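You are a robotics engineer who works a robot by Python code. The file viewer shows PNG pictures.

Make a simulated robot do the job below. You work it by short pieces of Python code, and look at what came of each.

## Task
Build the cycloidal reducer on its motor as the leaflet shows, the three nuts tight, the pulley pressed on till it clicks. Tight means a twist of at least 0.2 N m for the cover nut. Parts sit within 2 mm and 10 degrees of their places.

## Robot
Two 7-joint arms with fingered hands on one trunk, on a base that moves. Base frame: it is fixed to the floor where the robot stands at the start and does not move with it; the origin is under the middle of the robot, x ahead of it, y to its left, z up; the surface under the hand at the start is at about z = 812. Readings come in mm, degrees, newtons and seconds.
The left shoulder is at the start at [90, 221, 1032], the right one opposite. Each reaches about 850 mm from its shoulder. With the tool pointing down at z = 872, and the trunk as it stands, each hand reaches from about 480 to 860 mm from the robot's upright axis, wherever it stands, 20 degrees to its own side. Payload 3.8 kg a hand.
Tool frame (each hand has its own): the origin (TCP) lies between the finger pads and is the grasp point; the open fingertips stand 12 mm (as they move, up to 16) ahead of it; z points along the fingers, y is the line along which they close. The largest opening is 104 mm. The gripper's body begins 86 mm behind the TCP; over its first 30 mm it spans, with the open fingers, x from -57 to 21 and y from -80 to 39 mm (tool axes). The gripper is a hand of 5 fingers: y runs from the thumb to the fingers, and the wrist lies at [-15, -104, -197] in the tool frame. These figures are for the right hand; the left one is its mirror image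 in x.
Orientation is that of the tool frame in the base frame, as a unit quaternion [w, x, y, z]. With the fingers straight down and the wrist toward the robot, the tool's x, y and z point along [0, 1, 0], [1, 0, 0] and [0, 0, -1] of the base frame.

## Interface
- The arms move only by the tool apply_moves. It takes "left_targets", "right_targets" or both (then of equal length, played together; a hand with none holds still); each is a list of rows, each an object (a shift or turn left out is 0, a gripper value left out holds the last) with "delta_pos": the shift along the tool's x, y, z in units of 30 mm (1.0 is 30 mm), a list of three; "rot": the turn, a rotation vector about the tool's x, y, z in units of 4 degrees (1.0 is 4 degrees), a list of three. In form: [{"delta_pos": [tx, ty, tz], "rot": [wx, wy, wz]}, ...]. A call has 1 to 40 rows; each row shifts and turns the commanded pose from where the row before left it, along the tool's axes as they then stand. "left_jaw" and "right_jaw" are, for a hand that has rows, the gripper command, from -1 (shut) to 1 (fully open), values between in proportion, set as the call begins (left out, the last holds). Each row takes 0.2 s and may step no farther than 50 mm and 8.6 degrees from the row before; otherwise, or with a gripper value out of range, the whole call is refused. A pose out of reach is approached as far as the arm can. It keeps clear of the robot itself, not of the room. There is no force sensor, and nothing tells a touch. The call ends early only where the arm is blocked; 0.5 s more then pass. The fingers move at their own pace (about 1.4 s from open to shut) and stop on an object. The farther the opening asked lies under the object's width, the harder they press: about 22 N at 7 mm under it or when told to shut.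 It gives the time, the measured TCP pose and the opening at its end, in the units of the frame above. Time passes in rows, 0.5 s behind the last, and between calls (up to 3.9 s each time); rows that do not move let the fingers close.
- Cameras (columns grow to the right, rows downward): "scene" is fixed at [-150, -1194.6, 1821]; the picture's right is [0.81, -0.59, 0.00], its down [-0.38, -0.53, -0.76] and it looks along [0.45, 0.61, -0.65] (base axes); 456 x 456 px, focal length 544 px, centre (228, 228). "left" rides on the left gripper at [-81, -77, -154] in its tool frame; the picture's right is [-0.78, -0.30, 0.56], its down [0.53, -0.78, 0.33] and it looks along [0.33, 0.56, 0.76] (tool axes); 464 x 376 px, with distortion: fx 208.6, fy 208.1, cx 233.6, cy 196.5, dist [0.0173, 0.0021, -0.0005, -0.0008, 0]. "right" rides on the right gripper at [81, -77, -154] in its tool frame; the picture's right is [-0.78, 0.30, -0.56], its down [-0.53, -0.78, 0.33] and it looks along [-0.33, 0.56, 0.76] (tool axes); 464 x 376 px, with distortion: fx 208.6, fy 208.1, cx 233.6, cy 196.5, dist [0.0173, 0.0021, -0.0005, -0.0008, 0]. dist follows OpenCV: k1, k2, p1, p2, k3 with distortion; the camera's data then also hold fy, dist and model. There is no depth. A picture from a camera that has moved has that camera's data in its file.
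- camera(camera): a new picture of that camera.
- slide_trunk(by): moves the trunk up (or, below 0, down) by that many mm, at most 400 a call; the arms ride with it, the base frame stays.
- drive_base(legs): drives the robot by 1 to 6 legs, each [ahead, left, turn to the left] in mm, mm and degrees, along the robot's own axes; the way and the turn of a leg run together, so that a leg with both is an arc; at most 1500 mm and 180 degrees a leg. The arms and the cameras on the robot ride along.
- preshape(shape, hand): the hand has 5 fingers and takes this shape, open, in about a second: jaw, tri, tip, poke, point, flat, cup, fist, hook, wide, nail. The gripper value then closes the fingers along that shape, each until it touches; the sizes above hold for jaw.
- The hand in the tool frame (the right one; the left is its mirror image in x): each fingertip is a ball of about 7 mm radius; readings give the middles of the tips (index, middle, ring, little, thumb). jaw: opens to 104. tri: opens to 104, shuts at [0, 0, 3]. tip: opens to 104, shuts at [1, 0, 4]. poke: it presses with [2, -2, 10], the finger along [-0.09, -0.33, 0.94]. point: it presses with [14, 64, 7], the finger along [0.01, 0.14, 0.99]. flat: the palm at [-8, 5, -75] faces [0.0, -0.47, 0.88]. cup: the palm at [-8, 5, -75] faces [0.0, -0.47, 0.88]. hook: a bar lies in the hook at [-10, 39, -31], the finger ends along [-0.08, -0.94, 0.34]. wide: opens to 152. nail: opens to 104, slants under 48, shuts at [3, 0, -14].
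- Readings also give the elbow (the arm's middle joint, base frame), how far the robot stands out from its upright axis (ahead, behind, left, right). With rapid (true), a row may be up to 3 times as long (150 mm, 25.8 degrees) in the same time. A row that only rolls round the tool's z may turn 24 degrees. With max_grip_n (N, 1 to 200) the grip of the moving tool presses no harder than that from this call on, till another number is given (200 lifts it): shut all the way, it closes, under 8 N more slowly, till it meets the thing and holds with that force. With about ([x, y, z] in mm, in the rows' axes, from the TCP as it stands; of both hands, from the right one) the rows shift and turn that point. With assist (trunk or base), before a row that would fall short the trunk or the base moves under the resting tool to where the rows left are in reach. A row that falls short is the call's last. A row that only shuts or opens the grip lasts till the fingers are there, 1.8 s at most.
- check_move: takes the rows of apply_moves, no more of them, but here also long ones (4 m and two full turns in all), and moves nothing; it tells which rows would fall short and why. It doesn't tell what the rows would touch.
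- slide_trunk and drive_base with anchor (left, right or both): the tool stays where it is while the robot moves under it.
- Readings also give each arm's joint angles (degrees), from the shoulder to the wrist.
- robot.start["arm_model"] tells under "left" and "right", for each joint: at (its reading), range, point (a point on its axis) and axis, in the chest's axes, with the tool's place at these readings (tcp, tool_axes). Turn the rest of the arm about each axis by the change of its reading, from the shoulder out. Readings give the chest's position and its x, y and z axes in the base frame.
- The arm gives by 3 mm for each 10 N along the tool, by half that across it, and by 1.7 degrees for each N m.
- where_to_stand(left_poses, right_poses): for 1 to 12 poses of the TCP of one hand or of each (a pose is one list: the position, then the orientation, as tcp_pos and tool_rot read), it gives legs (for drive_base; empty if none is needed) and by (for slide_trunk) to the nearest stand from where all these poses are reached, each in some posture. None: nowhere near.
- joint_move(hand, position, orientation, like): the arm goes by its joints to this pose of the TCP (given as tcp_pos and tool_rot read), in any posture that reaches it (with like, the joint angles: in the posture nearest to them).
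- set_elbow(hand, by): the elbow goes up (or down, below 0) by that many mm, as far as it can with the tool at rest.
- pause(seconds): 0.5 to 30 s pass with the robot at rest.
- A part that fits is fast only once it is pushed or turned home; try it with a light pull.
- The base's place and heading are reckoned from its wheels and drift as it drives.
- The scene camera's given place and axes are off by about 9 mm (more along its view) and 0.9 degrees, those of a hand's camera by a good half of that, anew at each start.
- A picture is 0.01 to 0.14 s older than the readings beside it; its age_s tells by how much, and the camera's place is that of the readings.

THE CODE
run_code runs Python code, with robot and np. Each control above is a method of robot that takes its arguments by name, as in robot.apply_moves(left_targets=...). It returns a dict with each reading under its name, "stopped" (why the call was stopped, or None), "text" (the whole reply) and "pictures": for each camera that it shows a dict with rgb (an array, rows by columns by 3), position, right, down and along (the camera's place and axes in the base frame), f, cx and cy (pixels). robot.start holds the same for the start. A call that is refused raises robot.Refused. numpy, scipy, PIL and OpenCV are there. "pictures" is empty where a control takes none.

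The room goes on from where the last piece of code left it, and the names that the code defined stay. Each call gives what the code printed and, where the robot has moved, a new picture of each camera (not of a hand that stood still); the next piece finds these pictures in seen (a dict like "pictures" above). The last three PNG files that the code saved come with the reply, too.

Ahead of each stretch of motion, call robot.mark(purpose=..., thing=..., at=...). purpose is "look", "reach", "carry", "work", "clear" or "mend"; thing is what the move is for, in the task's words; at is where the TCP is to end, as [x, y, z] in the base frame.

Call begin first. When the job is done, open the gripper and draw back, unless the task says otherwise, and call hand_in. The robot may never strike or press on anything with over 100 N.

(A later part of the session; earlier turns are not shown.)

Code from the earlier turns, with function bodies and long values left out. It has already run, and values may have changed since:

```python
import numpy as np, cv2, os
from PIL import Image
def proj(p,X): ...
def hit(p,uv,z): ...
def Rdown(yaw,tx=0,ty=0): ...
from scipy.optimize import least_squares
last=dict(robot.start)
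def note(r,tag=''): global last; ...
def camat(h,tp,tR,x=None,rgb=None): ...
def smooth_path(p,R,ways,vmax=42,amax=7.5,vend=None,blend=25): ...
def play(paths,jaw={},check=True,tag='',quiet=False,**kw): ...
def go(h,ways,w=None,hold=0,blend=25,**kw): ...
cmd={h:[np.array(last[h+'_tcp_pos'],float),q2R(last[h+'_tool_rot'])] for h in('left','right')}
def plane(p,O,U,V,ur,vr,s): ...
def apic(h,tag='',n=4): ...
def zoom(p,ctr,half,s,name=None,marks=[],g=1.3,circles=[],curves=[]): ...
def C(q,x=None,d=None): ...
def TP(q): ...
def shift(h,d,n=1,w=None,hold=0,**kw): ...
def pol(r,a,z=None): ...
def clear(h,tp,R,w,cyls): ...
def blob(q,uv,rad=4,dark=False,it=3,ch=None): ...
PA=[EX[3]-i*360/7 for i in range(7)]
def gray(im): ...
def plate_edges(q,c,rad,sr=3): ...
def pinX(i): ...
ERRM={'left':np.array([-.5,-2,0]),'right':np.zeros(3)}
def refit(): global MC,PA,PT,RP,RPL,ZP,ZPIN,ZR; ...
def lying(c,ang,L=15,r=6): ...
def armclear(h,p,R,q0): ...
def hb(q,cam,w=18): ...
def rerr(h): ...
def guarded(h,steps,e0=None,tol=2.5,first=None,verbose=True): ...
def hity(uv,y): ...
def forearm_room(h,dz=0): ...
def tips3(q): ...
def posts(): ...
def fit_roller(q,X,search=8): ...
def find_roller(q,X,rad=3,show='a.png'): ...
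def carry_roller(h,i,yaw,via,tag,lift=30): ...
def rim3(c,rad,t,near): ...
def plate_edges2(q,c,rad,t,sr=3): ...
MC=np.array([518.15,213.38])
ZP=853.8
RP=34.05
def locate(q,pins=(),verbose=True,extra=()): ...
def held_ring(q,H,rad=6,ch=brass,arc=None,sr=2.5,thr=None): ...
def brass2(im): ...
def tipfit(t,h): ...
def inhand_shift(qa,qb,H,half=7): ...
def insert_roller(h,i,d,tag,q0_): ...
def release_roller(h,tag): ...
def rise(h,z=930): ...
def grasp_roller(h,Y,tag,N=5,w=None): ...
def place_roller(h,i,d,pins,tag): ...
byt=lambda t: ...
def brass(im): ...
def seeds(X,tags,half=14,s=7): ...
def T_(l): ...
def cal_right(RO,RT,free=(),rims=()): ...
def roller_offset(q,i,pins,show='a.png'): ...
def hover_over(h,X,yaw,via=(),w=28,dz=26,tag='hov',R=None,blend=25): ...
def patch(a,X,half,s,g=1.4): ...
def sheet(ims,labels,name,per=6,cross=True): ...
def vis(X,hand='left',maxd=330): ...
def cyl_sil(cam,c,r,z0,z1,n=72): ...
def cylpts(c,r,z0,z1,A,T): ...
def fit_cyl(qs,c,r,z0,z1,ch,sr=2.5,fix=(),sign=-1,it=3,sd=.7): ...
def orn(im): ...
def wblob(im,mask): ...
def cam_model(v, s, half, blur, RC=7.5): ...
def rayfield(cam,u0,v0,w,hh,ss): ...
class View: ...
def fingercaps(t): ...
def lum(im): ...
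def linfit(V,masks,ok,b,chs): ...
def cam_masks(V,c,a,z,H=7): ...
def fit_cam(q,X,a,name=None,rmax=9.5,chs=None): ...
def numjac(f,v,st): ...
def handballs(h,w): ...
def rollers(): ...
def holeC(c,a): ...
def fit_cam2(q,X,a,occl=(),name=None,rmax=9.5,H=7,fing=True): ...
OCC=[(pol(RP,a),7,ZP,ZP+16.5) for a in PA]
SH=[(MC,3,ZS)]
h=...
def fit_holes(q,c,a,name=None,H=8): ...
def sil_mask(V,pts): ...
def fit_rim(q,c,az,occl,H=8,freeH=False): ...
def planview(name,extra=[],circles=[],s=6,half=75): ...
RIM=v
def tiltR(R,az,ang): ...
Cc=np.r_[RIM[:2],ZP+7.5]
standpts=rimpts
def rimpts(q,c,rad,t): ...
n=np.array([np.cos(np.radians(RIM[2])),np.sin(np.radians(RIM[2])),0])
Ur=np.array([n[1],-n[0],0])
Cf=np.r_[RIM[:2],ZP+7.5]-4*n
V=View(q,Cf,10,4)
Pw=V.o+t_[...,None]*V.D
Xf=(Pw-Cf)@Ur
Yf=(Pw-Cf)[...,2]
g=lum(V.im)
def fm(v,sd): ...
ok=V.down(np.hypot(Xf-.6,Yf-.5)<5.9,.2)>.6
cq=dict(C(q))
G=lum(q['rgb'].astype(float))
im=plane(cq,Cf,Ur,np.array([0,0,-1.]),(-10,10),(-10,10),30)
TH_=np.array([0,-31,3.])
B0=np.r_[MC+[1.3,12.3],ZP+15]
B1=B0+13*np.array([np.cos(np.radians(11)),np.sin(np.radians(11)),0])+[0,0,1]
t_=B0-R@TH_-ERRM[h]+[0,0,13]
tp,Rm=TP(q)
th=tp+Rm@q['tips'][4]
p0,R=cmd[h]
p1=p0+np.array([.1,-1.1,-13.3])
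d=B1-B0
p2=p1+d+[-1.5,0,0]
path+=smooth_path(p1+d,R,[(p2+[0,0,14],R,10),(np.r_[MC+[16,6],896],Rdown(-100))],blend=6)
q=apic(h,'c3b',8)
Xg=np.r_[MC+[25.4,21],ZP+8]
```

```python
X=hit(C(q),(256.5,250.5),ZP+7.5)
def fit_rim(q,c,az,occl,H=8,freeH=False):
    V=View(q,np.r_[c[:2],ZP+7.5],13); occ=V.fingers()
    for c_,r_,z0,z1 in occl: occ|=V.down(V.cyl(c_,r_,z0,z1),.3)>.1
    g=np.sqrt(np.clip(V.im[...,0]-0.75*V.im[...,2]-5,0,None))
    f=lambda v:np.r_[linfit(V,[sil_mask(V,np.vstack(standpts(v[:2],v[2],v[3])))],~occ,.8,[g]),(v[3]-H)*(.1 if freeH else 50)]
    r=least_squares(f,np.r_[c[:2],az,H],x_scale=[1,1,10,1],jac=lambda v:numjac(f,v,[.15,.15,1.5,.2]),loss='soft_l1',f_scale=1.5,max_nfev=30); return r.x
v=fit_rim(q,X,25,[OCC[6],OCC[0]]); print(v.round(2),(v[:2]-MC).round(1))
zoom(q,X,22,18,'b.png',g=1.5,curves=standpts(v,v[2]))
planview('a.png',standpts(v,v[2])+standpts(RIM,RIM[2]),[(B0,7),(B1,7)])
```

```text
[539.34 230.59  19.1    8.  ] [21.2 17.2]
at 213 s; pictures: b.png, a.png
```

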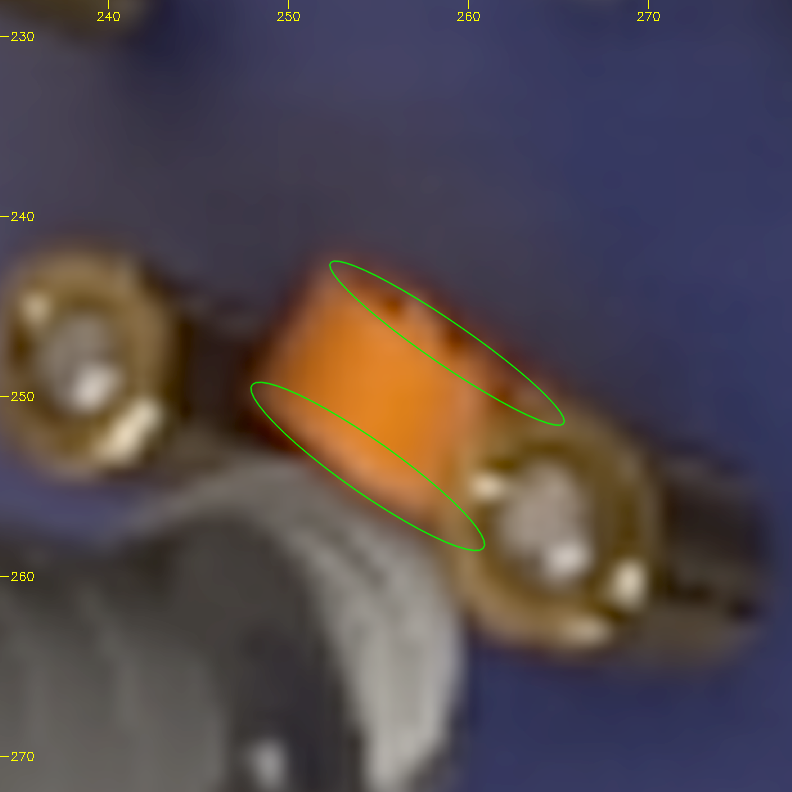

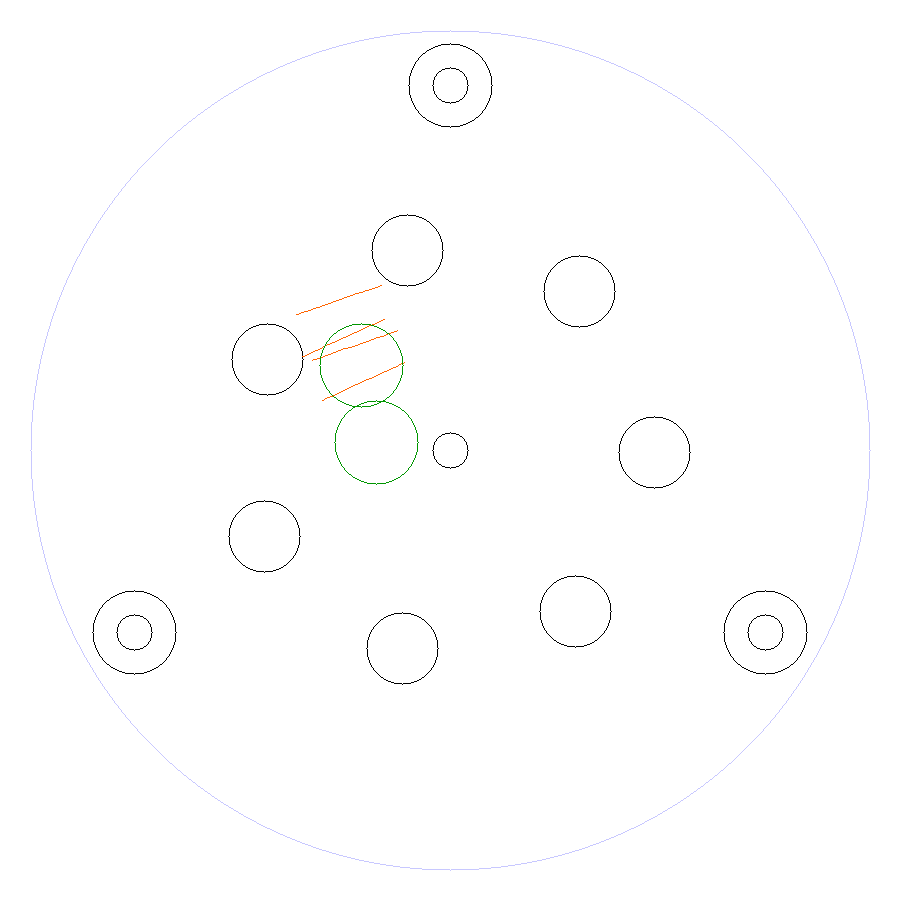

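```python
RIM=v.copy(); n=np.array([np.cos(np.radians(RIM[2])),np.sin(np.radians(RIM[2])),0])
R=Rdown(-104); TH_=np.array([0,-43,2.4]); W_=68
B0=np.r_[RIM[:2],ZP+20.3]+1.8*n; u=np.array([np.cos(np.radians(23)),np.sin(np.radians(23)),0]); B1=B0+13*u-[0,0,1]
for B_ in(B0,(B0+B1)/2,B1): print([round(float(clear(h,B_-R@TH_,R,72,c_)),1) for c_ in(posts(),rollers(),SH)])
t_=B0-R@TH_-ERRM[h]+[0,0,8]
go(h,[(np.r_[t_[:2],897],R,14),(t_,R,8)],w=W_,hold=1,blend=5)
q=apic(h,'c3c',6); locate(q); tp,Rm=TP(q); th=tp+Rm@q['tips'][4]; print(q['tips'][[0,1,4]],(th-B0).round(2))
zoom(q,B0,50,9,'b.png',g=1.5,marks=tips3(q),curves=standpts(RIM,RIM[2]));
```

```text
[12.1, 0.0, 18.4]
[16.3, 0.5, 24.6]
[19.5, 2.2, 30.9]
left tcp [530.3 190.  885.1] err [-0.8 -0.5  0.6] roterr [0.01 0.11 0.22] w 67.1 elbow [260.2, 386.6, 1024.7] q [103  52 -76  86 123 -93 -76]
locate [-0.18  0.24 -0.47  0.13  0.05  0.  ] rim pts 103 med 0.12 pins []
[[ -8.7  40.8   4.6]
 [  8.1  41.4   3.6]
 [  0.3 -42.3   2.2]] [-0.35  0.65  8.46]
at 214 s; pictures: scene, left, b.png
```

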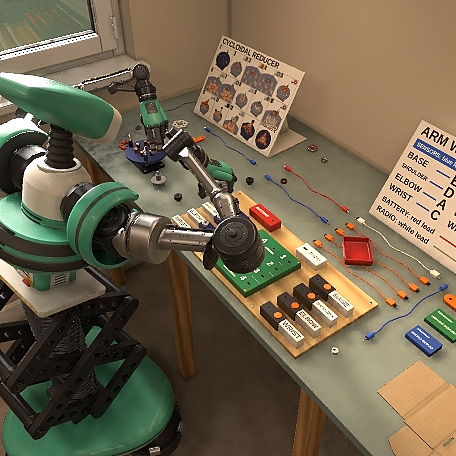

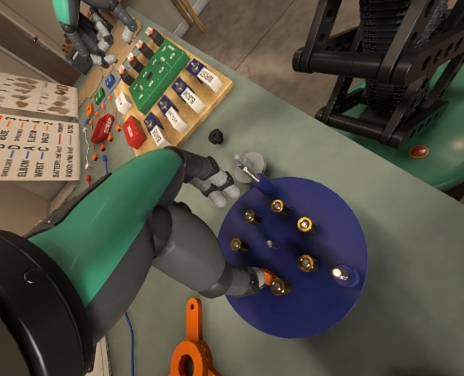

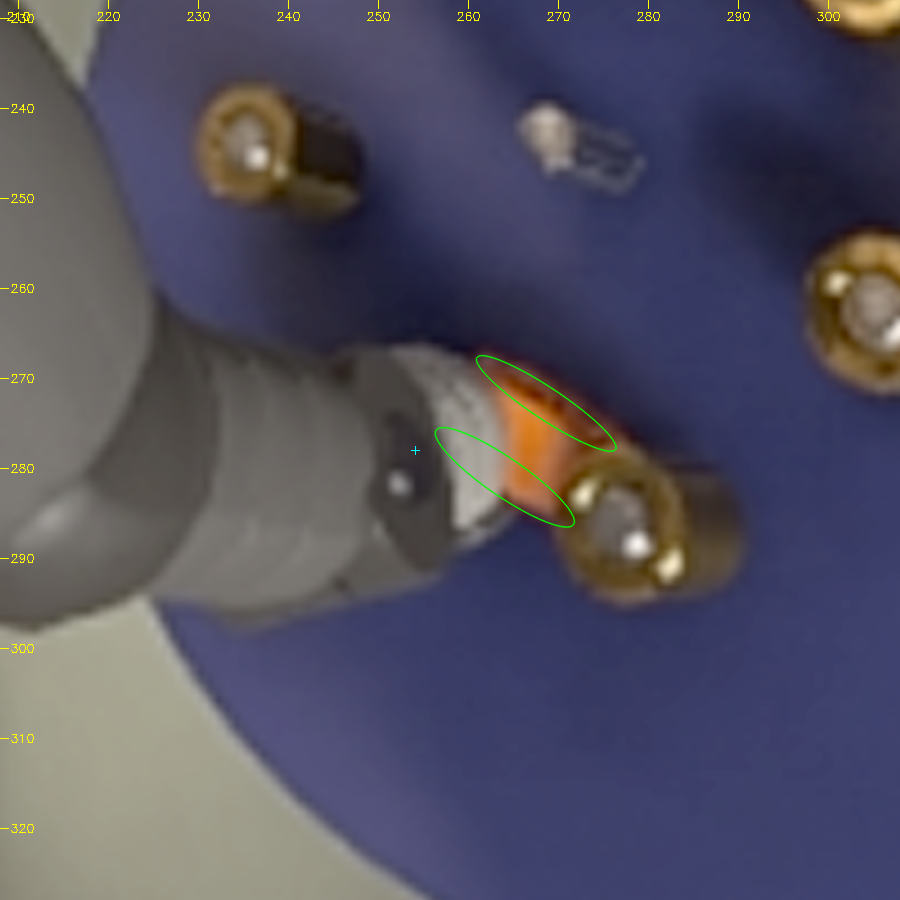

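```python
p0,R=cmd[h]; p1=p0-(th-B0)*[.7,.7,1]; d=B1-B0
path=[((p0+p1)/2,R),(p1,R),(p1,R)]+[(p1+d*k,R) for k in(.2,.4,.6,.8,1,1)]+[(p1+d*1.15+[0,0,3],R),(p1+d*1.1+[0,0,12],R),(p1+d*.6+[0,0,22],R),(p1+d*.5+[0,0,24],R)]
r=play({h:path})
q=apic(h,'c3d',8); locate(q)
Xg=np.r_[MC+[32.1,21],ZP+8]
zoom(q,Xg,40,11,'b.png',g=1.5,circles=[(Xg,7.5)]);
```

```text
left tcp [536.1 191.6 900.1] err [-1.3 -0.9  0.6] roterr [ 0.13  0.1  -0.25] w 67.0 elbow [265.8, 383.9, 1035.4] q [104  50 -77  83 124 -95 -77]
locate [ 0.21  0.13 -0.05  0.1   0.04 -0.  ] rim pts 109 med 0.12 pins []
at 217 s; pictures: scene, left, b.png
```

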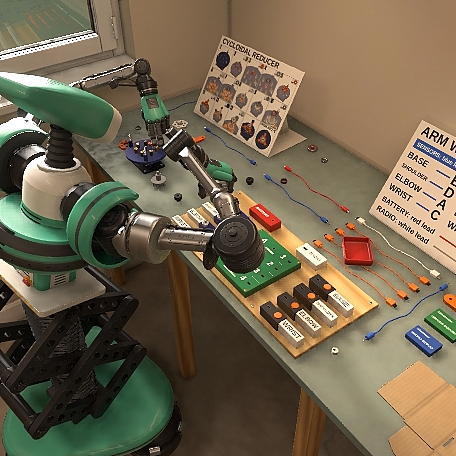

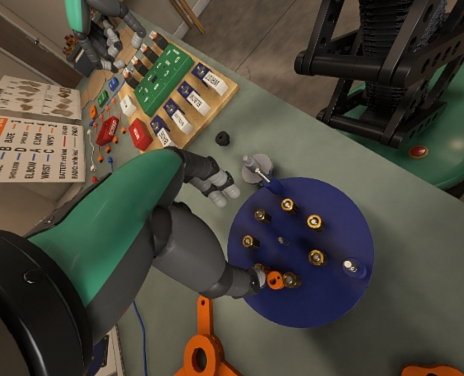

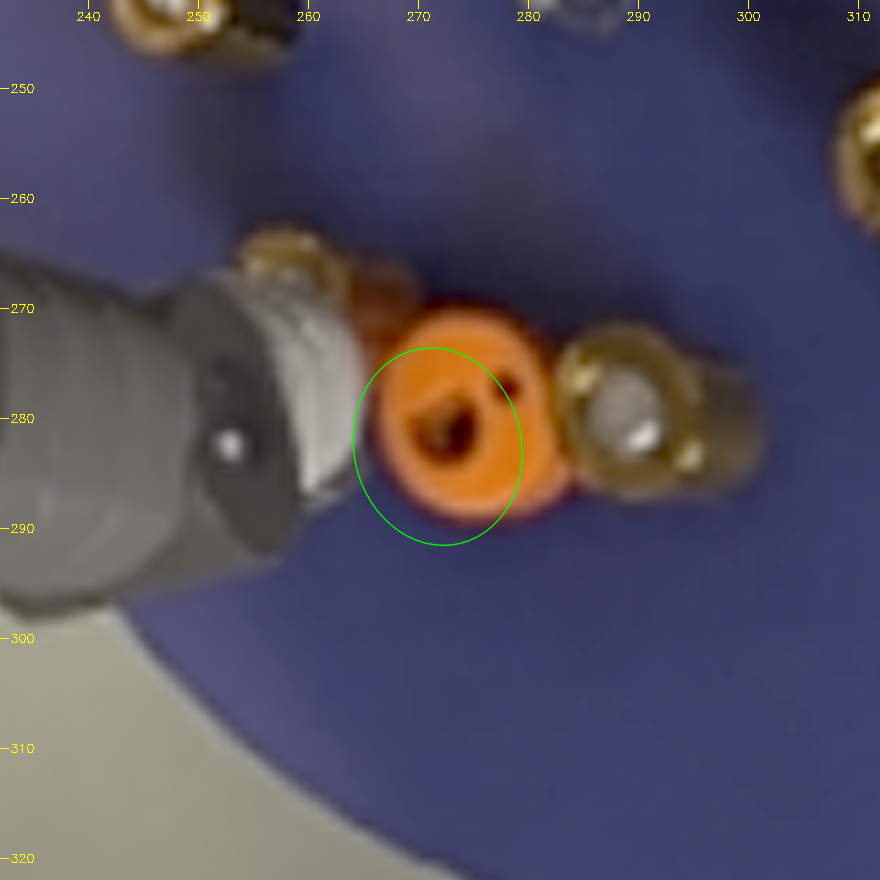

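```python
X=hit(C(q),(274.5,279.5),ZP+8); a0=np.degrees(np.arctan2(*(hit(C(q),(278,277),ZP+8)-X)[1::-1]))
for CAMSIDE in(-1,1): print(CAMSIDE,fit_cam2(q,X,a0,[OCC[6]],'a.png',rmax=8,H=8),fit_holes(q,X,a0))
Y,a,_,_=fit_cam2(q,X,a0,[OCC[6]],None,rmax=8,H=8); print(Y[:2]-MC,np.hypot(*(Y[:2]-MC)))
for ya in range(-170,70,10):
    R=Rdown(ya); tp_=np.r_[(Y-R@np.array([0,.5,0]))[:2],ZP+11]
    print(ya,'place',round((ya+269.3-a+180)%360-180),[[round(float(clear('left',tp_,R,w,c_)),1) for c_ in(posts(),rollers())] for w in(17,8)])
```

```text
-1 (array([546.74, 234.3 , 861.8 ]), np.float64(176.7), np.float64(0.6), np.float64(15.55)) (array([547.01418777, 234.65254897, 861.8       ]), np.float64(178.98760788239125), np.float64(16.540510645352015))
1 (array([546.79, 234.13, 861.8 ]), np.float64(172.7), np.float64(0.57), np.float64(12.35)) (array([546.93773121, 234.22465878, 861.8       ]), np.float64(173.2272909266653), np.float64(13.552155226508676))
[28.64 20.75] 35.36682202290728
-170 place -73 [[9.7, -8.5], [10.5, -10.4]]
-160 place -63 [[13.4, -5.6], [13.4, -8.1]]
-150 place -53 [[9.0, -2.7], [9.0, -5.8]]
-140 place -43 [[3.7, -2.2], [3.7, -6.1]]
-130 place -33 [[-0.8, -4.7], [-0.8, -8.5]]
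-120 place -23 [[-1.5, -7.2], [-1.5, -10.9]]
-110 place -13 [[-1.5, -9.2], [-1.5, -12.3]]
-100 place -3 [[-2.3, -9.8], [-2.3, -11.3]]
-90 place 7 [[-5.4, -8.4], [-5.4, -9.4]]
-80 place 17 [[-9.2, -6.2], [-9.2, -7.2]]
-70 place 27 [[-8.4, -4.4], [-8.4, -5.3]]
-60 place 37 [[-3.4, -7.1], [-1.8, -7.8]]
-50 place 47 [[-8.0, -10.0], [-7.9, -10.4]]
-40 place 57 [[-10.6, -12.7], [-10.3, -12.5]]
-30 place 67 [[-4.5, -12.3], [-4.5, -12.5]]
-20 place 77 [[-10.8, -9.5], [-10.9, -10.4]]
-10 place 87 [[-7.5, -6.7], [-7.9, -8.0]]
0 place 97 [[-3.2, -3.9], [-1.8, -5.6]]
10 place 107 [[0.6, -1.3], [1.3, -3.2]]
20 place 117 [[5.2, 1.3], [5.0, -1.0]]
30 place 127 [[9.8, 3.7], [8.8, 1.2]]
40 place 137 [[13.7, 3.2], [12.6, 0.8]]
50 place 147 [[16.7, 1.0], [15.5, -1.0]]
60 place 157 [[17.7, -1.3], [17.7, -3.0]]
at 217 s; pictures: a.png
```

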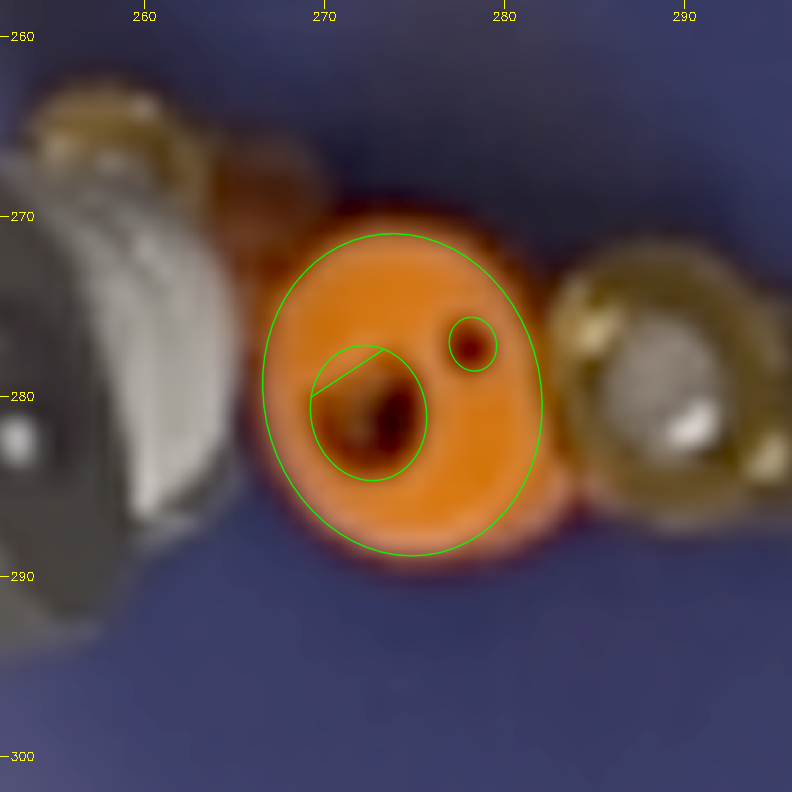

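```python
CAMSIDE=1; ya=-143.5; R=tiltR(Rdown(ya),ya+180,3); uo=np.r_[(Y[:2]-MC)/np.hypot(*(Y[:2]-MC)),0]; AZ=np.degrees(np.arctan2(uo[1],uo[0])); print(AZ)
G0=np.r_[MC,ZP+11.5]+32.8*uo
print([round(float(clear(h,G0,R,24,c_)),1) for c_ in(posts(),rollers(),SH)])
e=np.array([-.7,-1,0]); t_=G0-e+[0,0,19]
go(h,[(np.r_[t_[:2],898],Rdown(-133)),(t_,R,10)],w=23,hold=1,blend=6)
q=apic(h,'c3e',6); locate(q); tp,Rm=TP(q); print(q['tips'][[0,1,4]],(tp-G0).round(2),fit_holes(q,Y,173))
zoom(q,Y,50,9,'b.png',g=1.5,marks=tips3(q));
```

```text
35.92374941656288
[6.6, 5.0, 1.9]
left tcp [546.5 232.2 884.5] err [ 1.1 -1.4  0.2] roterr [0.15 0.21 0.11] w 23.7 elbow [318.7, 334.3, 1067.5] q [ 116   36 -100   59  132 -115 -123]
locate [-0.66  0.3   0.33  0.13 -0.02 -0.01] rim pts 76 med 0.17 pins []
[[ -9.8  18.9   3.8]
 [  9.4  18.8   4.1]
 [ -0.3 -19.    3.2]] [ 0.73 -0.27 18.99] (array([546.62114172, 233.91038777, 861.8       ]), np.float64(173.47114020535844), np.float64(9.516692508240105))
at 220 s; pictures: scene, left, b.png
```

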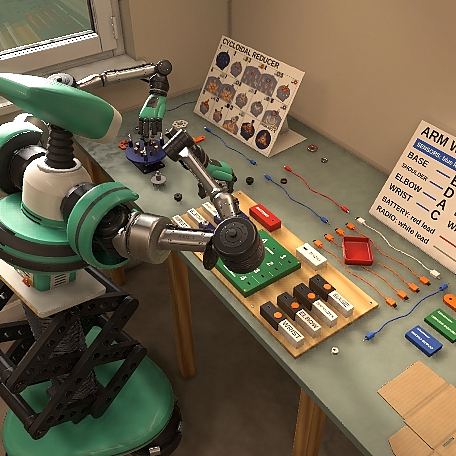

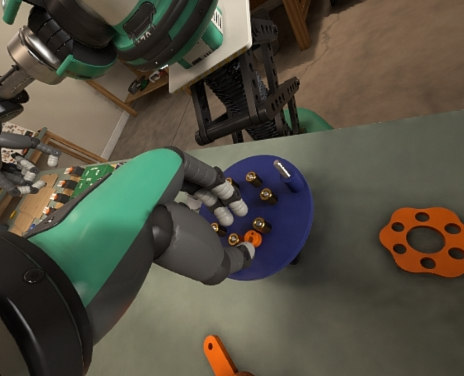

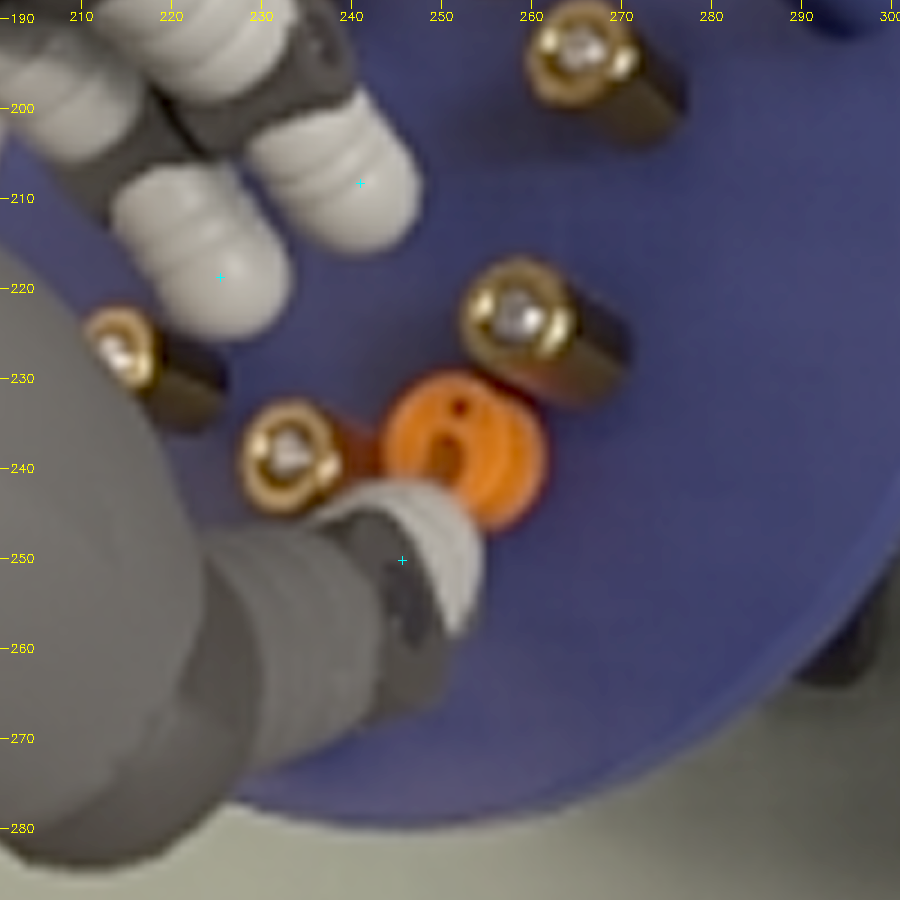

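```python
p0,R=cmd[h]; p1=p0+np.array([-.2,.5,-17.6])
play({h:[(p0+(p1-p0)*k,R) for k in(.35,.7,.92,1)]},check=False)
print(last['left_fingertips'])
shift(h,-6*uo,n=3,w=17,hold=1)
q=apic(h,'c3f',6); locate(q); tp,Rm=TP(q); print(q['tips'][[0,1,4]],tp-np.r_[MC,ZP])
X=np.r_[MC,ZP+8]+28.5*uo; c,a,res=fit_holes(q,X,173,'a.png'); print(c,a,res,np.hypot(*(c[:2]-MC)),(Rm.T@(c-tp)).round(2))
zoom(q,X,40,11,'b.png',g=1.5,marks=tips3(q));
```

```text
left tcp [544.9 232.5 866.9] err [-0.3 -1.6  0.2] roterr [0.01 0.16 0.26] w 23.7 elbow [318.1, 333.3, 1063.9] q [ 114   36 -100   60  130 -114 -124]
[[-9.8, 18.9, 3.8], [9.4, 18.8, 4.1], [25.2, -6.7, -54.8], [36.7, -8.0, -62.1], [-0.3, -19.0, 3.2]]
left tcp [538.6 228.7 868.6] err [-1.8 -1.9  1.9] roterr [0.   0.16 0.11] w 17.2 elbow [319.0, 340.5, 1060.4] q [ 115   38 -100   63  131 -113 -122]
locate [ 0.74  0.48  0.11  0.19 -0.07  0.  ] rim pts 74 med 0.22 pins []
[[ -7.8  15.3   4. ]
 [  9.1  12.5   2.6]
 [ -0.3 -13.    1.9]] [21.4461477  17.33976183 14.165386  ]
[542.11248396 234.98547982 861.8       ] 116.58092631790205 19.086575777468905 32.26449125352216 [-1.89 -4.88  5.93]
at 223 s; pictures: scene, left, a.png, b.png
```

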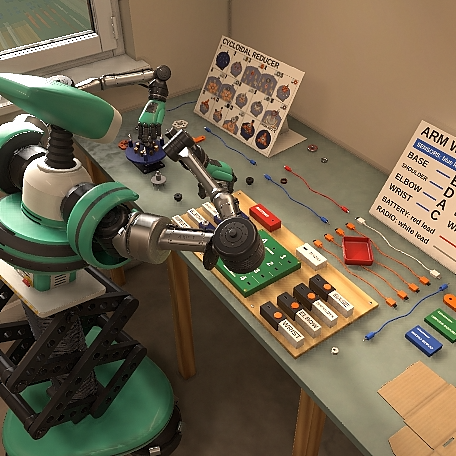

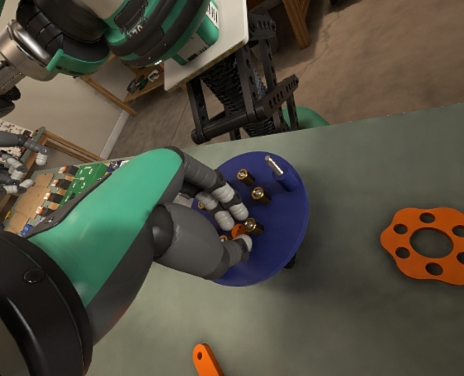

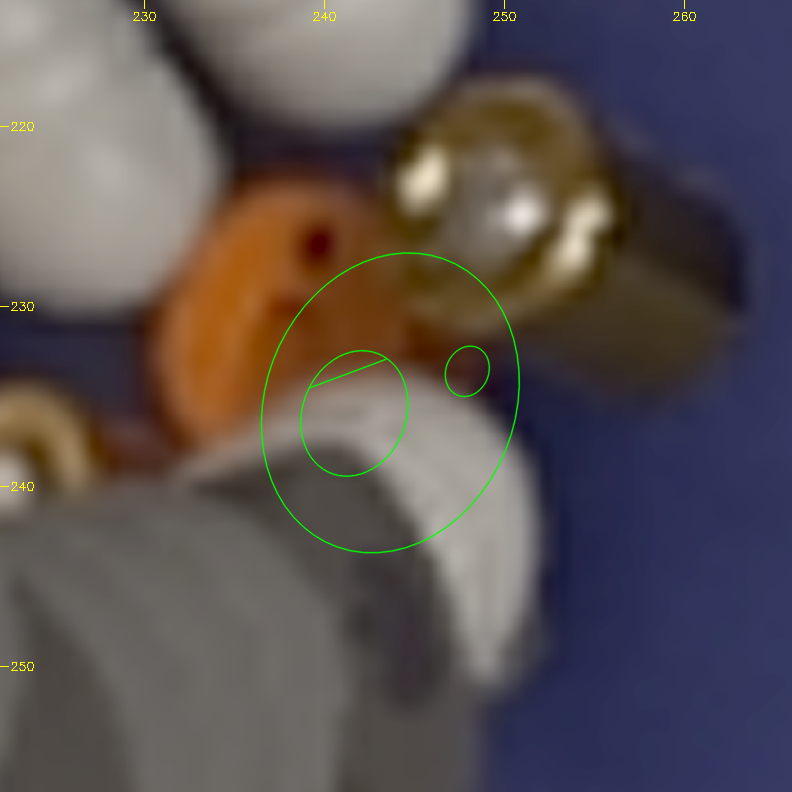

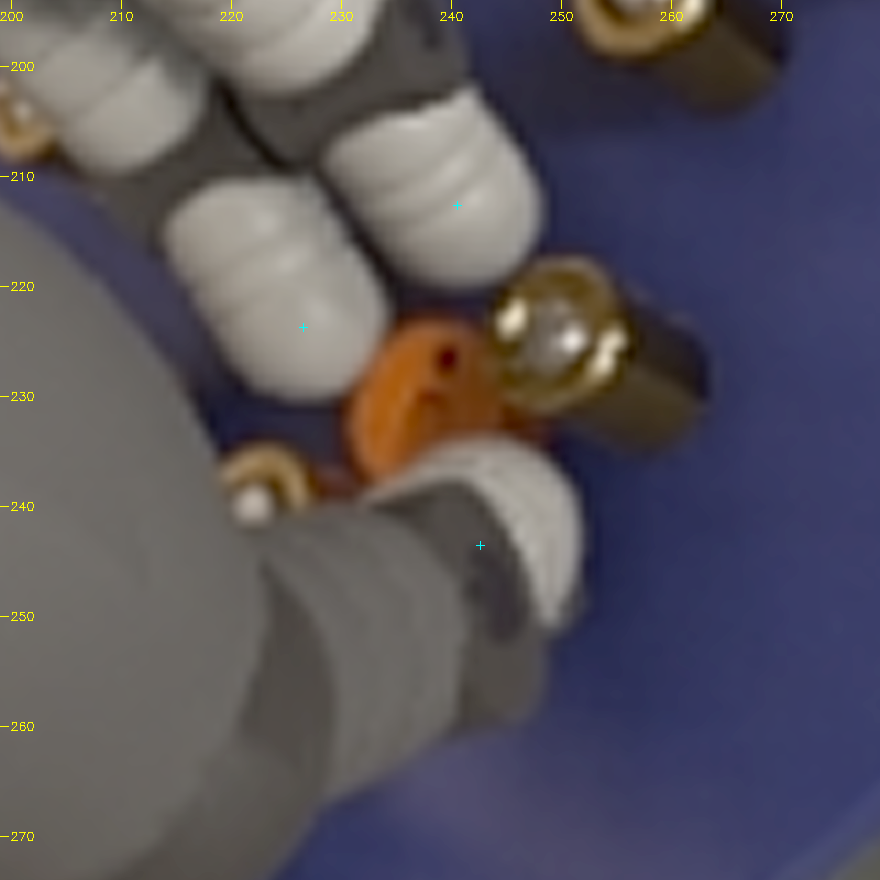

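```python
q=apic(h,'c3f2',6); locate(q); tp,Rm=TP(q)
print(last['left_gripper_width'],last['left_fingertips'],last['left_tcp_pos'],cmd[h][0], last['time'])
for X_ in tips3(q): print((X_-np.r_[MC,ZP]).round(1),'r',np.hypot(*(X_[:2]-MC)).round(1),[np.linalg.norm(X_[:2]-pol(RP,PA[i])).round(1) for i in(0,6)])
mk=hit(C(q),blob(q,(239.7,226.5),2,dark=True),ZP+8); print(mk-np.r_[MC,ZP])
c=mk-4.65*np.array([np.cos(np.radians(175)),np.sin(np.radians(175)),0]); print(c-np.r_[MC,ZP],Rm.T@(c-tp))
zoom(q,c,25,16,'b.png',g=1.7,marks=tips3(q),circles=[(c,7.5),(c-[0,0,8],7.5)]);
print(last['text'][:1500])
```

```text
locate [ 0.77  0.48  0.23  0.16 -0.1   0.  ] rim pts 75 med 0.18 pins []
17.2 [[-7.8, 15.3, 4.0], [9.1, 12.5, 2.6], [25.8, -6.5, -61.3], [36.3, -7.0, -66.7], [-0.3, -13.0, 1.9]] [538.6, 228.7, 868.6] [540.35260024 230.60377636 866.7       ] 222.6
[ 4.4 14.4 11.1] r 15.0 [np.float64(29.8), np.float64(19.4)]
[16.8  2.5 12.3] r 17.0 [np.float64(17.2), np.float64(28.0)]
[31.6 25.3 11.7] r 40.5 [np.float64(18.2), np.float64(17.3)]
[17.1822751  15.35245971  8.        ]
[21.81458044 14.94718551  8.        ] [2.15410236 0.82823463 6.32469533]
taken
at 223 s; pictures: b.png
```

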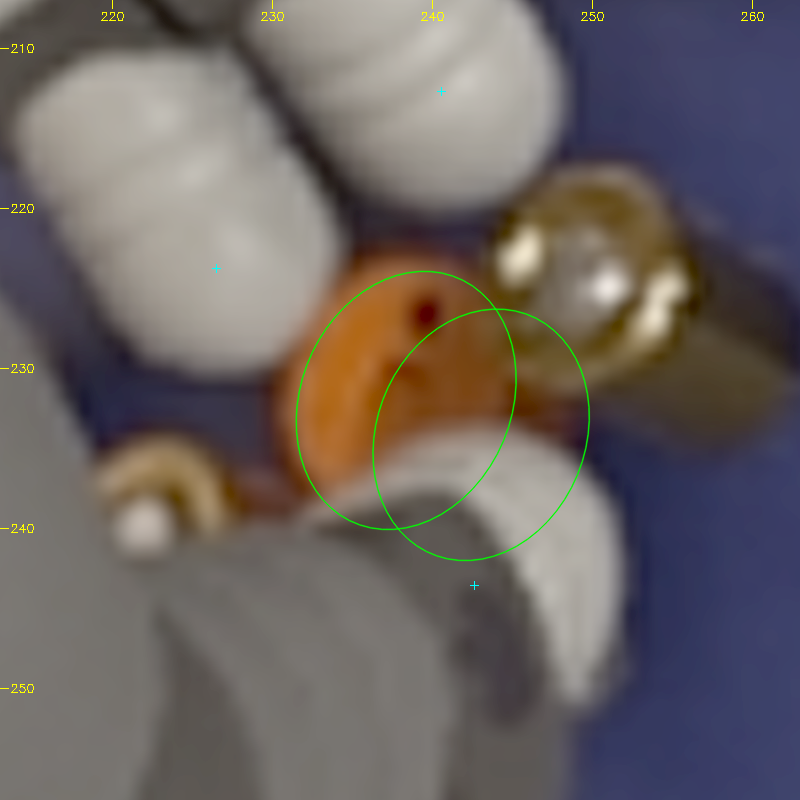

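```python
xt=cmd[h][1][:,0]*[1,1,0]
shift(h,1.2*xt+[0,0,0],n=1,w=20.5,hold=1)
e0=rerr(h)[2]; print(last['left_fingertips'])
for s in(2.5,2):
    shift(h,(0,0,-s),quiet=True); print(last['left_tcp_pos'],rerr(h).round(1),[last['left_fingertips'][i] for i in(0,1,4)])
q=apic(h,'c3g',6); locate(q); tp,Rm=TP(q)
for X_ in tips3(q): print((X_-np.r_[MC,ZP]).round(1),'r',np.hypot(*(X_[:2]-MC)).round(1))
c,a,res=fit_holes(q,np.r_[MC+[21.3,14.8],ZP+8],173,'a.png'); print(c-np.r_[MC,ZP],a,res,(Rm.T@(c-tp)).round(2))
```

```text
left tcp [542.  229.7 865.9] err [ 0.9  0.1 -0.8] roterr [0.01 0.16 0.26] w 20.9 elbow [317.1, 336.5, 1059.5] q [ 114   37 -100   62  131 -113 -123]
[[-8.4, 17.5, 4.2], [9.0, 17.4, 3.1], [24.5, -7.5, -54.9], [36.4, -8.3, -61.9], [-0.2, -17.9, 3.5]]
[542.1, 229.7, 866.2] [1.  0.1 2. ] [[-8.0, 18.5, 4.3], [7.2, 17.5, 3.4], [-0.2, -17.9, 3.5]]
[541.7, 229.4, 865.8] [ 0.6 -0.2  3.6] [[-8.0, 18.5, 4.3], [8.4, 17.6, 3.7], [-0.2, -17.9, 3.5]]
locate [-0.07 -0.18  0.31  0.09 -0.06  0.  ] rim pts 72 med 0.17 pins []
[ 3.3 11.5 10.1] r 12.0
[13.9 -1.1 10.5] r 13.9
[37.2 27.   9.2] r 46.0
[21.21318249 14.68725068  8.        ] 171.26213991720692 11.18853815913862 [0.16 2.19 5.61]
at 225 s; pictures: scene, left, a.png
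```

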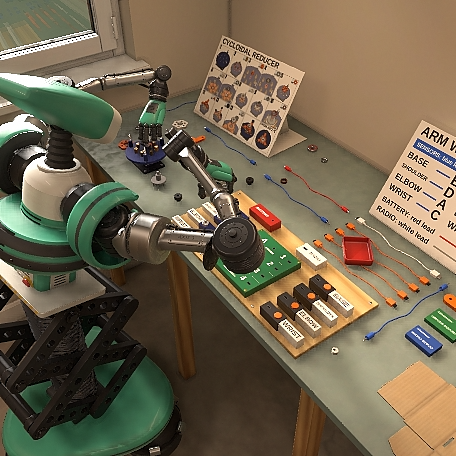

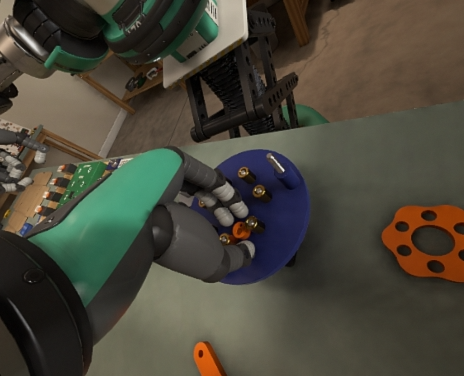

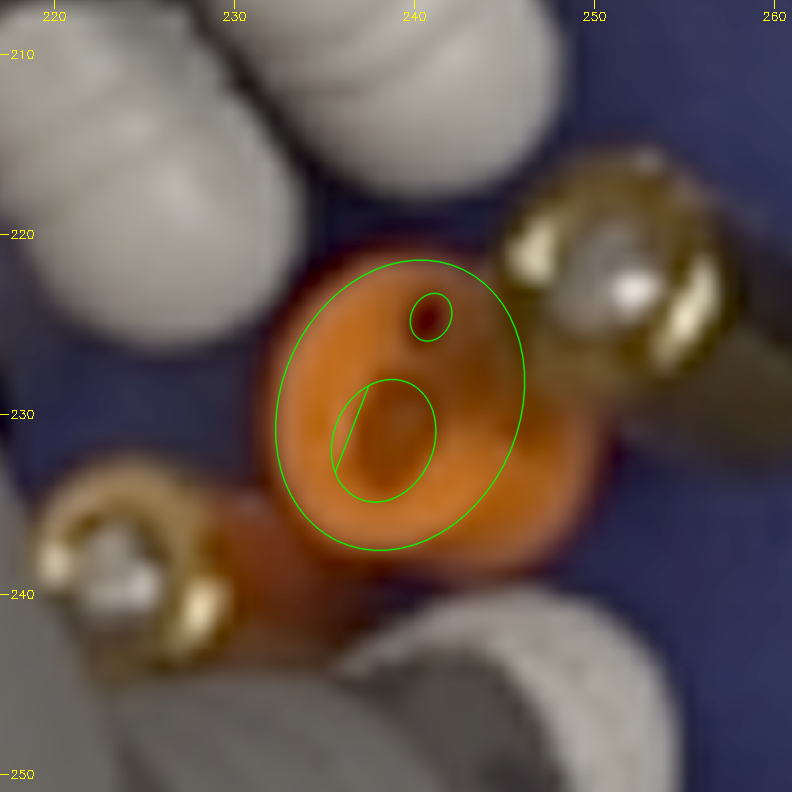

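```python
p0,R0_=cmd[h]; R=tiltR(Rdown(ya),ya+180,.5); p1=p0-1.7*uo+[0,0,2.7]
play({h:[(p0+[0,0,3.3],R0_),(p1,R)]},check=False)
shift(h,(0,0,0),w=0,hold=6,max_grip_n=1.5)
q=apic(h,'c3h',8); locate(q); tp,Rm=TP(q); print(q['tips'][[0,1,4]],tipfit(q['tips'],h),last['left_gripper_width'])
for X_ in tips3(q): print((X_-np.r_[MC,ZP]).round(1),'r',np.hypot(*(X_[:2]-MC)).round(1))
c,a,res=fit_holes(q,c,173,'a.png'); print(c-np.r_[MC,ZP],a,res,(Rm.T@(c-tp)).round(2))
```

```text
left tcp [540.5 227.9 866.7] err [ 0.8 -0.7  1.8] roterr [0.3  0.11 0.11] w 20.4 elbow [311.3, 342.3, 1062.3] q [ 115   39  -99   66  129 -111 -121]
left tcp [540.9 227.4 867.1] err [ 1.2 -1.2  2.2] roterr [-0.01  0.01  0.01] w 5.2 elbow [311.3, 342.3, 1062.3] q [ 115   39  -99   66  129 -111 -121]
locate [-0.53  0.48  0.12  0.17 -0.06 -0.01] rim pts 79 med 0.17 pins []
[[ -9.2   9.    4.1]
 [  9.    8.9   3.9]
 [ -0.7 -15.5   4.2]] [-0.15789799 -1.587434   13.92312348] 5.2
[ 9.5 16.8  9.3] r 19.3
[20.4  2.2  9.4] r 20.6
[34.3 24.5  9. ] r 42.2
[23.48626202 15.4199111   8.        ] 175.4112396205617 17.5516057590343 [ 0.21 -1.39  5.32]
at 227 s; pictures: scene, left, a.png
```

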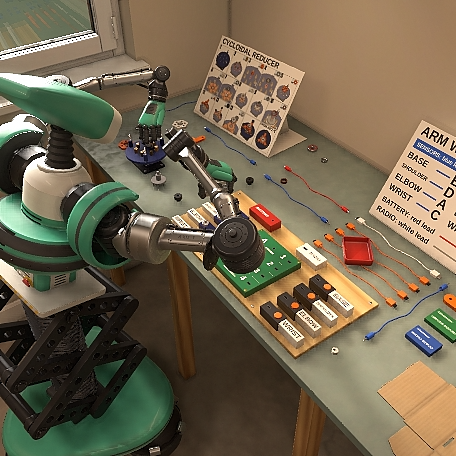

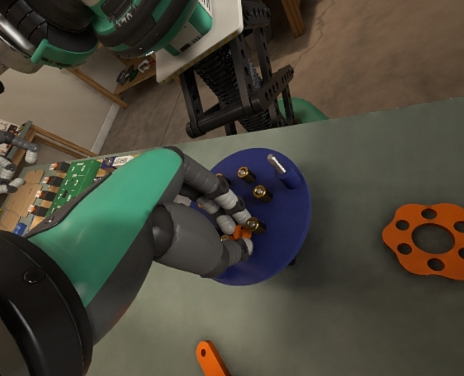

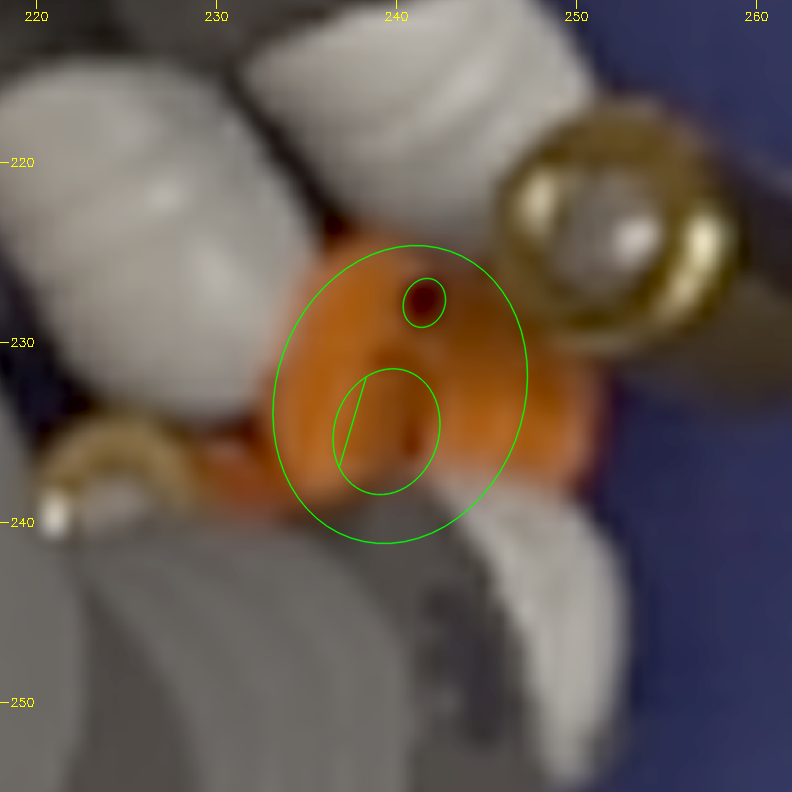

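```python
def track(qa,qb,X_tool,half=4,ch=lambda im:im[...,0].astype(np.float32)):
    ct=camat(qa['hand'],np.zeros(3),np.eye(3)); u,v=np.round(proj(ct,X_tool)).astype(int)
    A=cv2.resize(ch(qa['rgb'])[v-half:v+half+1,u-half:u+half+1],None,fx=10,fy=10,interpolation=cv2.INTER_CUBIC)
    B=cv2.resize(ch(qb['rgb'])[v-half-4:v+half+5,u-half-4:u+half+5],None,fx=10,fy=10,interpolation=cv2.INTER_CUBIC)
    m=cv2.matchTemplate(B,A,cv2.TM_CCOEFF_NORMED); _,mx,_,(i,j)=cv2.minMaxLoc(m); return np.array([i-40,j-40])/10,round(mx,2)
p0,R=cmd[h]
play({h:[(p0+[0,0,3.5],R),(p0+[0,0,6.5]-1.5*uo,R)]},check=False)
qa=apic(h,'c3u0',4); ta=last['time']; ma=blob(qa,(241.5,227.7),2,dark=True); print(ta,ma,qa['tips'][[0,1,4]].tolist(),last['left_gripper_width'])
note(robot.pause(seconds=1.5))
qb=apic(h,'c3u1',4); mb=blob(qb,ma,2,dark=True); print(last['time'],mb,qb['tips'][[0,1,4]].tolist(),last['left_gripper_width'],'before lift',blob(q,(241.5,227.7),2,dark=True))
sheet([zoom(a_,(240,232),18,14,g=1.5) for a_ in(q,qa,qb)],['     grip','     lifted','     later'],'a.png',per=3,cross=False)
```

```text
left tcp [538.2 226.8 872.8] err [-0.3 -1.   1.4] roterr [0.04 0.11 0.01] w 5.2 elbow [311.8, 345.3, 1065.6] q [ 115   39  -99   66  129 -111 -121]
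228.1 [241.50924066 227.89312844] [[-9.2, 9.0, 4.1], [9.0, 8.9, 3.9], [-0.7, -15.5, 4.2]] 5.2
229.6 [241.50778056 227.89955452] [[-9.2, 9.0, 4.1], [9.0, 8.9, 3.9], [-0.7, -15.5, 4.2]] 5.2 before lift [242.16932067 227.81499606]
at 230 s; pictures: scene, left, a.png
```

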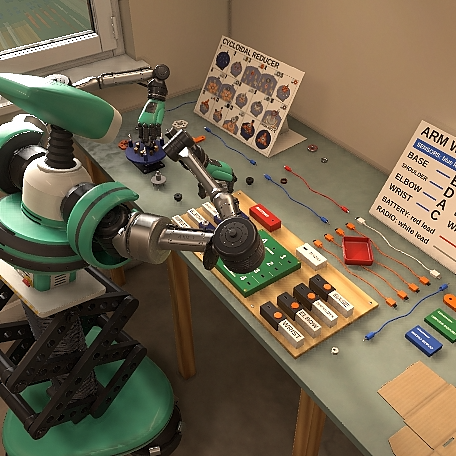

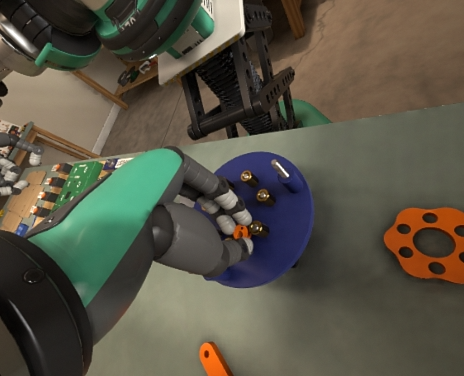

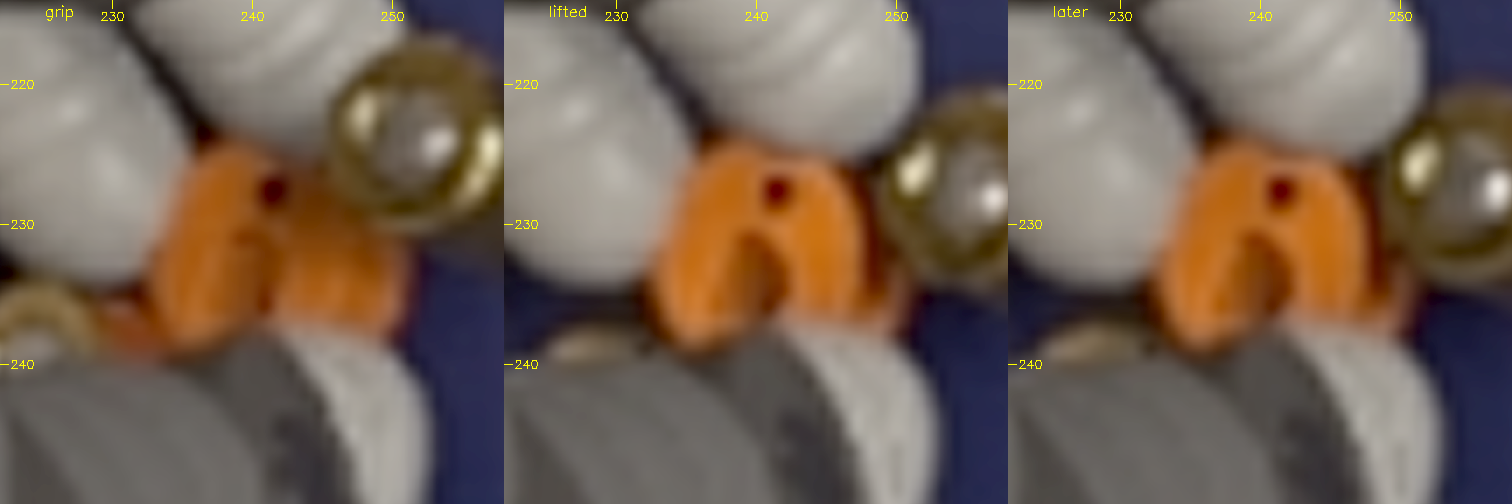

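```python
q=qb; locate(q); tp,Rm=TP(q)
HCz=5.3; c,a,res=fit_holes(q,tp+Rm@np.array([.2,-1.4,HCz]),175,'b.png'); HC=Rm.T@(c-tp); HH=Rm.T@(holeC(c,a)-tp); print(a,res,HC.round(2),HH.round(2))
A_in=174.-ya     # lobe angle minus hand yaw
yaw2=269.3-A_in-360 if 269.3-A_in>180 else 269.3-A_in; print(yaw2)
Rt=lambda y:tiltR(Rdown(y),y+180,.5)
def over(y,z): return np.r_[(np.r_[MC,0]-Rt(y)@HH)[:2]-[-.5,-1.2],z]
p0,R=cmd[h]
path=[(p0+[0,0,5]-.5*uo,R),(p0+[0,0,11]-1*uo,R),(np.r_[p0[:2]-2*uo[:2],887],R)]
pa=path[-1][0]; n_=7
for k in range(1,n_+1):
    f=k/n_; y=ya+35*f; path.append((pa*(1-f)+over(ya+35,887.5)*f,Rt(y)))
robot.mark(purpose='carry',thing='orange cam',at=[float(v) for v in over(yaw2,874)])
play({h:path})
qc=apic(h,'c3u2',4); print(last['time'],blob(qc,ma,2,dark=True),qc['tips'][[0,1,4]].tolist(),last['left_gripper_width'])
sheet([zoom(a_,(240,232),18,14,g=1.5) for a_ in(qb,qc)],['     before','     turned'],'a.png',per=2,cross=False)
```

```text
locate [-0.3   0.27 -0.25  0.07 -0.02 -0.  ] rim pts 79 med 0.12 pins []
178.0603849190044 18.799696451590684 [ 0.16 -1.29  5.3 ] [ 1.41 -2.86  5.28]
-48.19999999999999
left tcp [515.4 212.5 888.6] err [-1.   0.1  1.1] roterr [ 0.02 -0.09 -0.03] w 5.2 elbow [247.4, 395.9, 1072.6] q [119  55 -99  86 135 -90 -88]
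232.0 [241.51461988 227.92397661] [[-9.2, 9.0, 4.1], [9.0, 8.9, 3.9], [-0.7, -15.5, 4.2]] 5.2
at 232 s; pictures: scene, left, b.png, a.png
```

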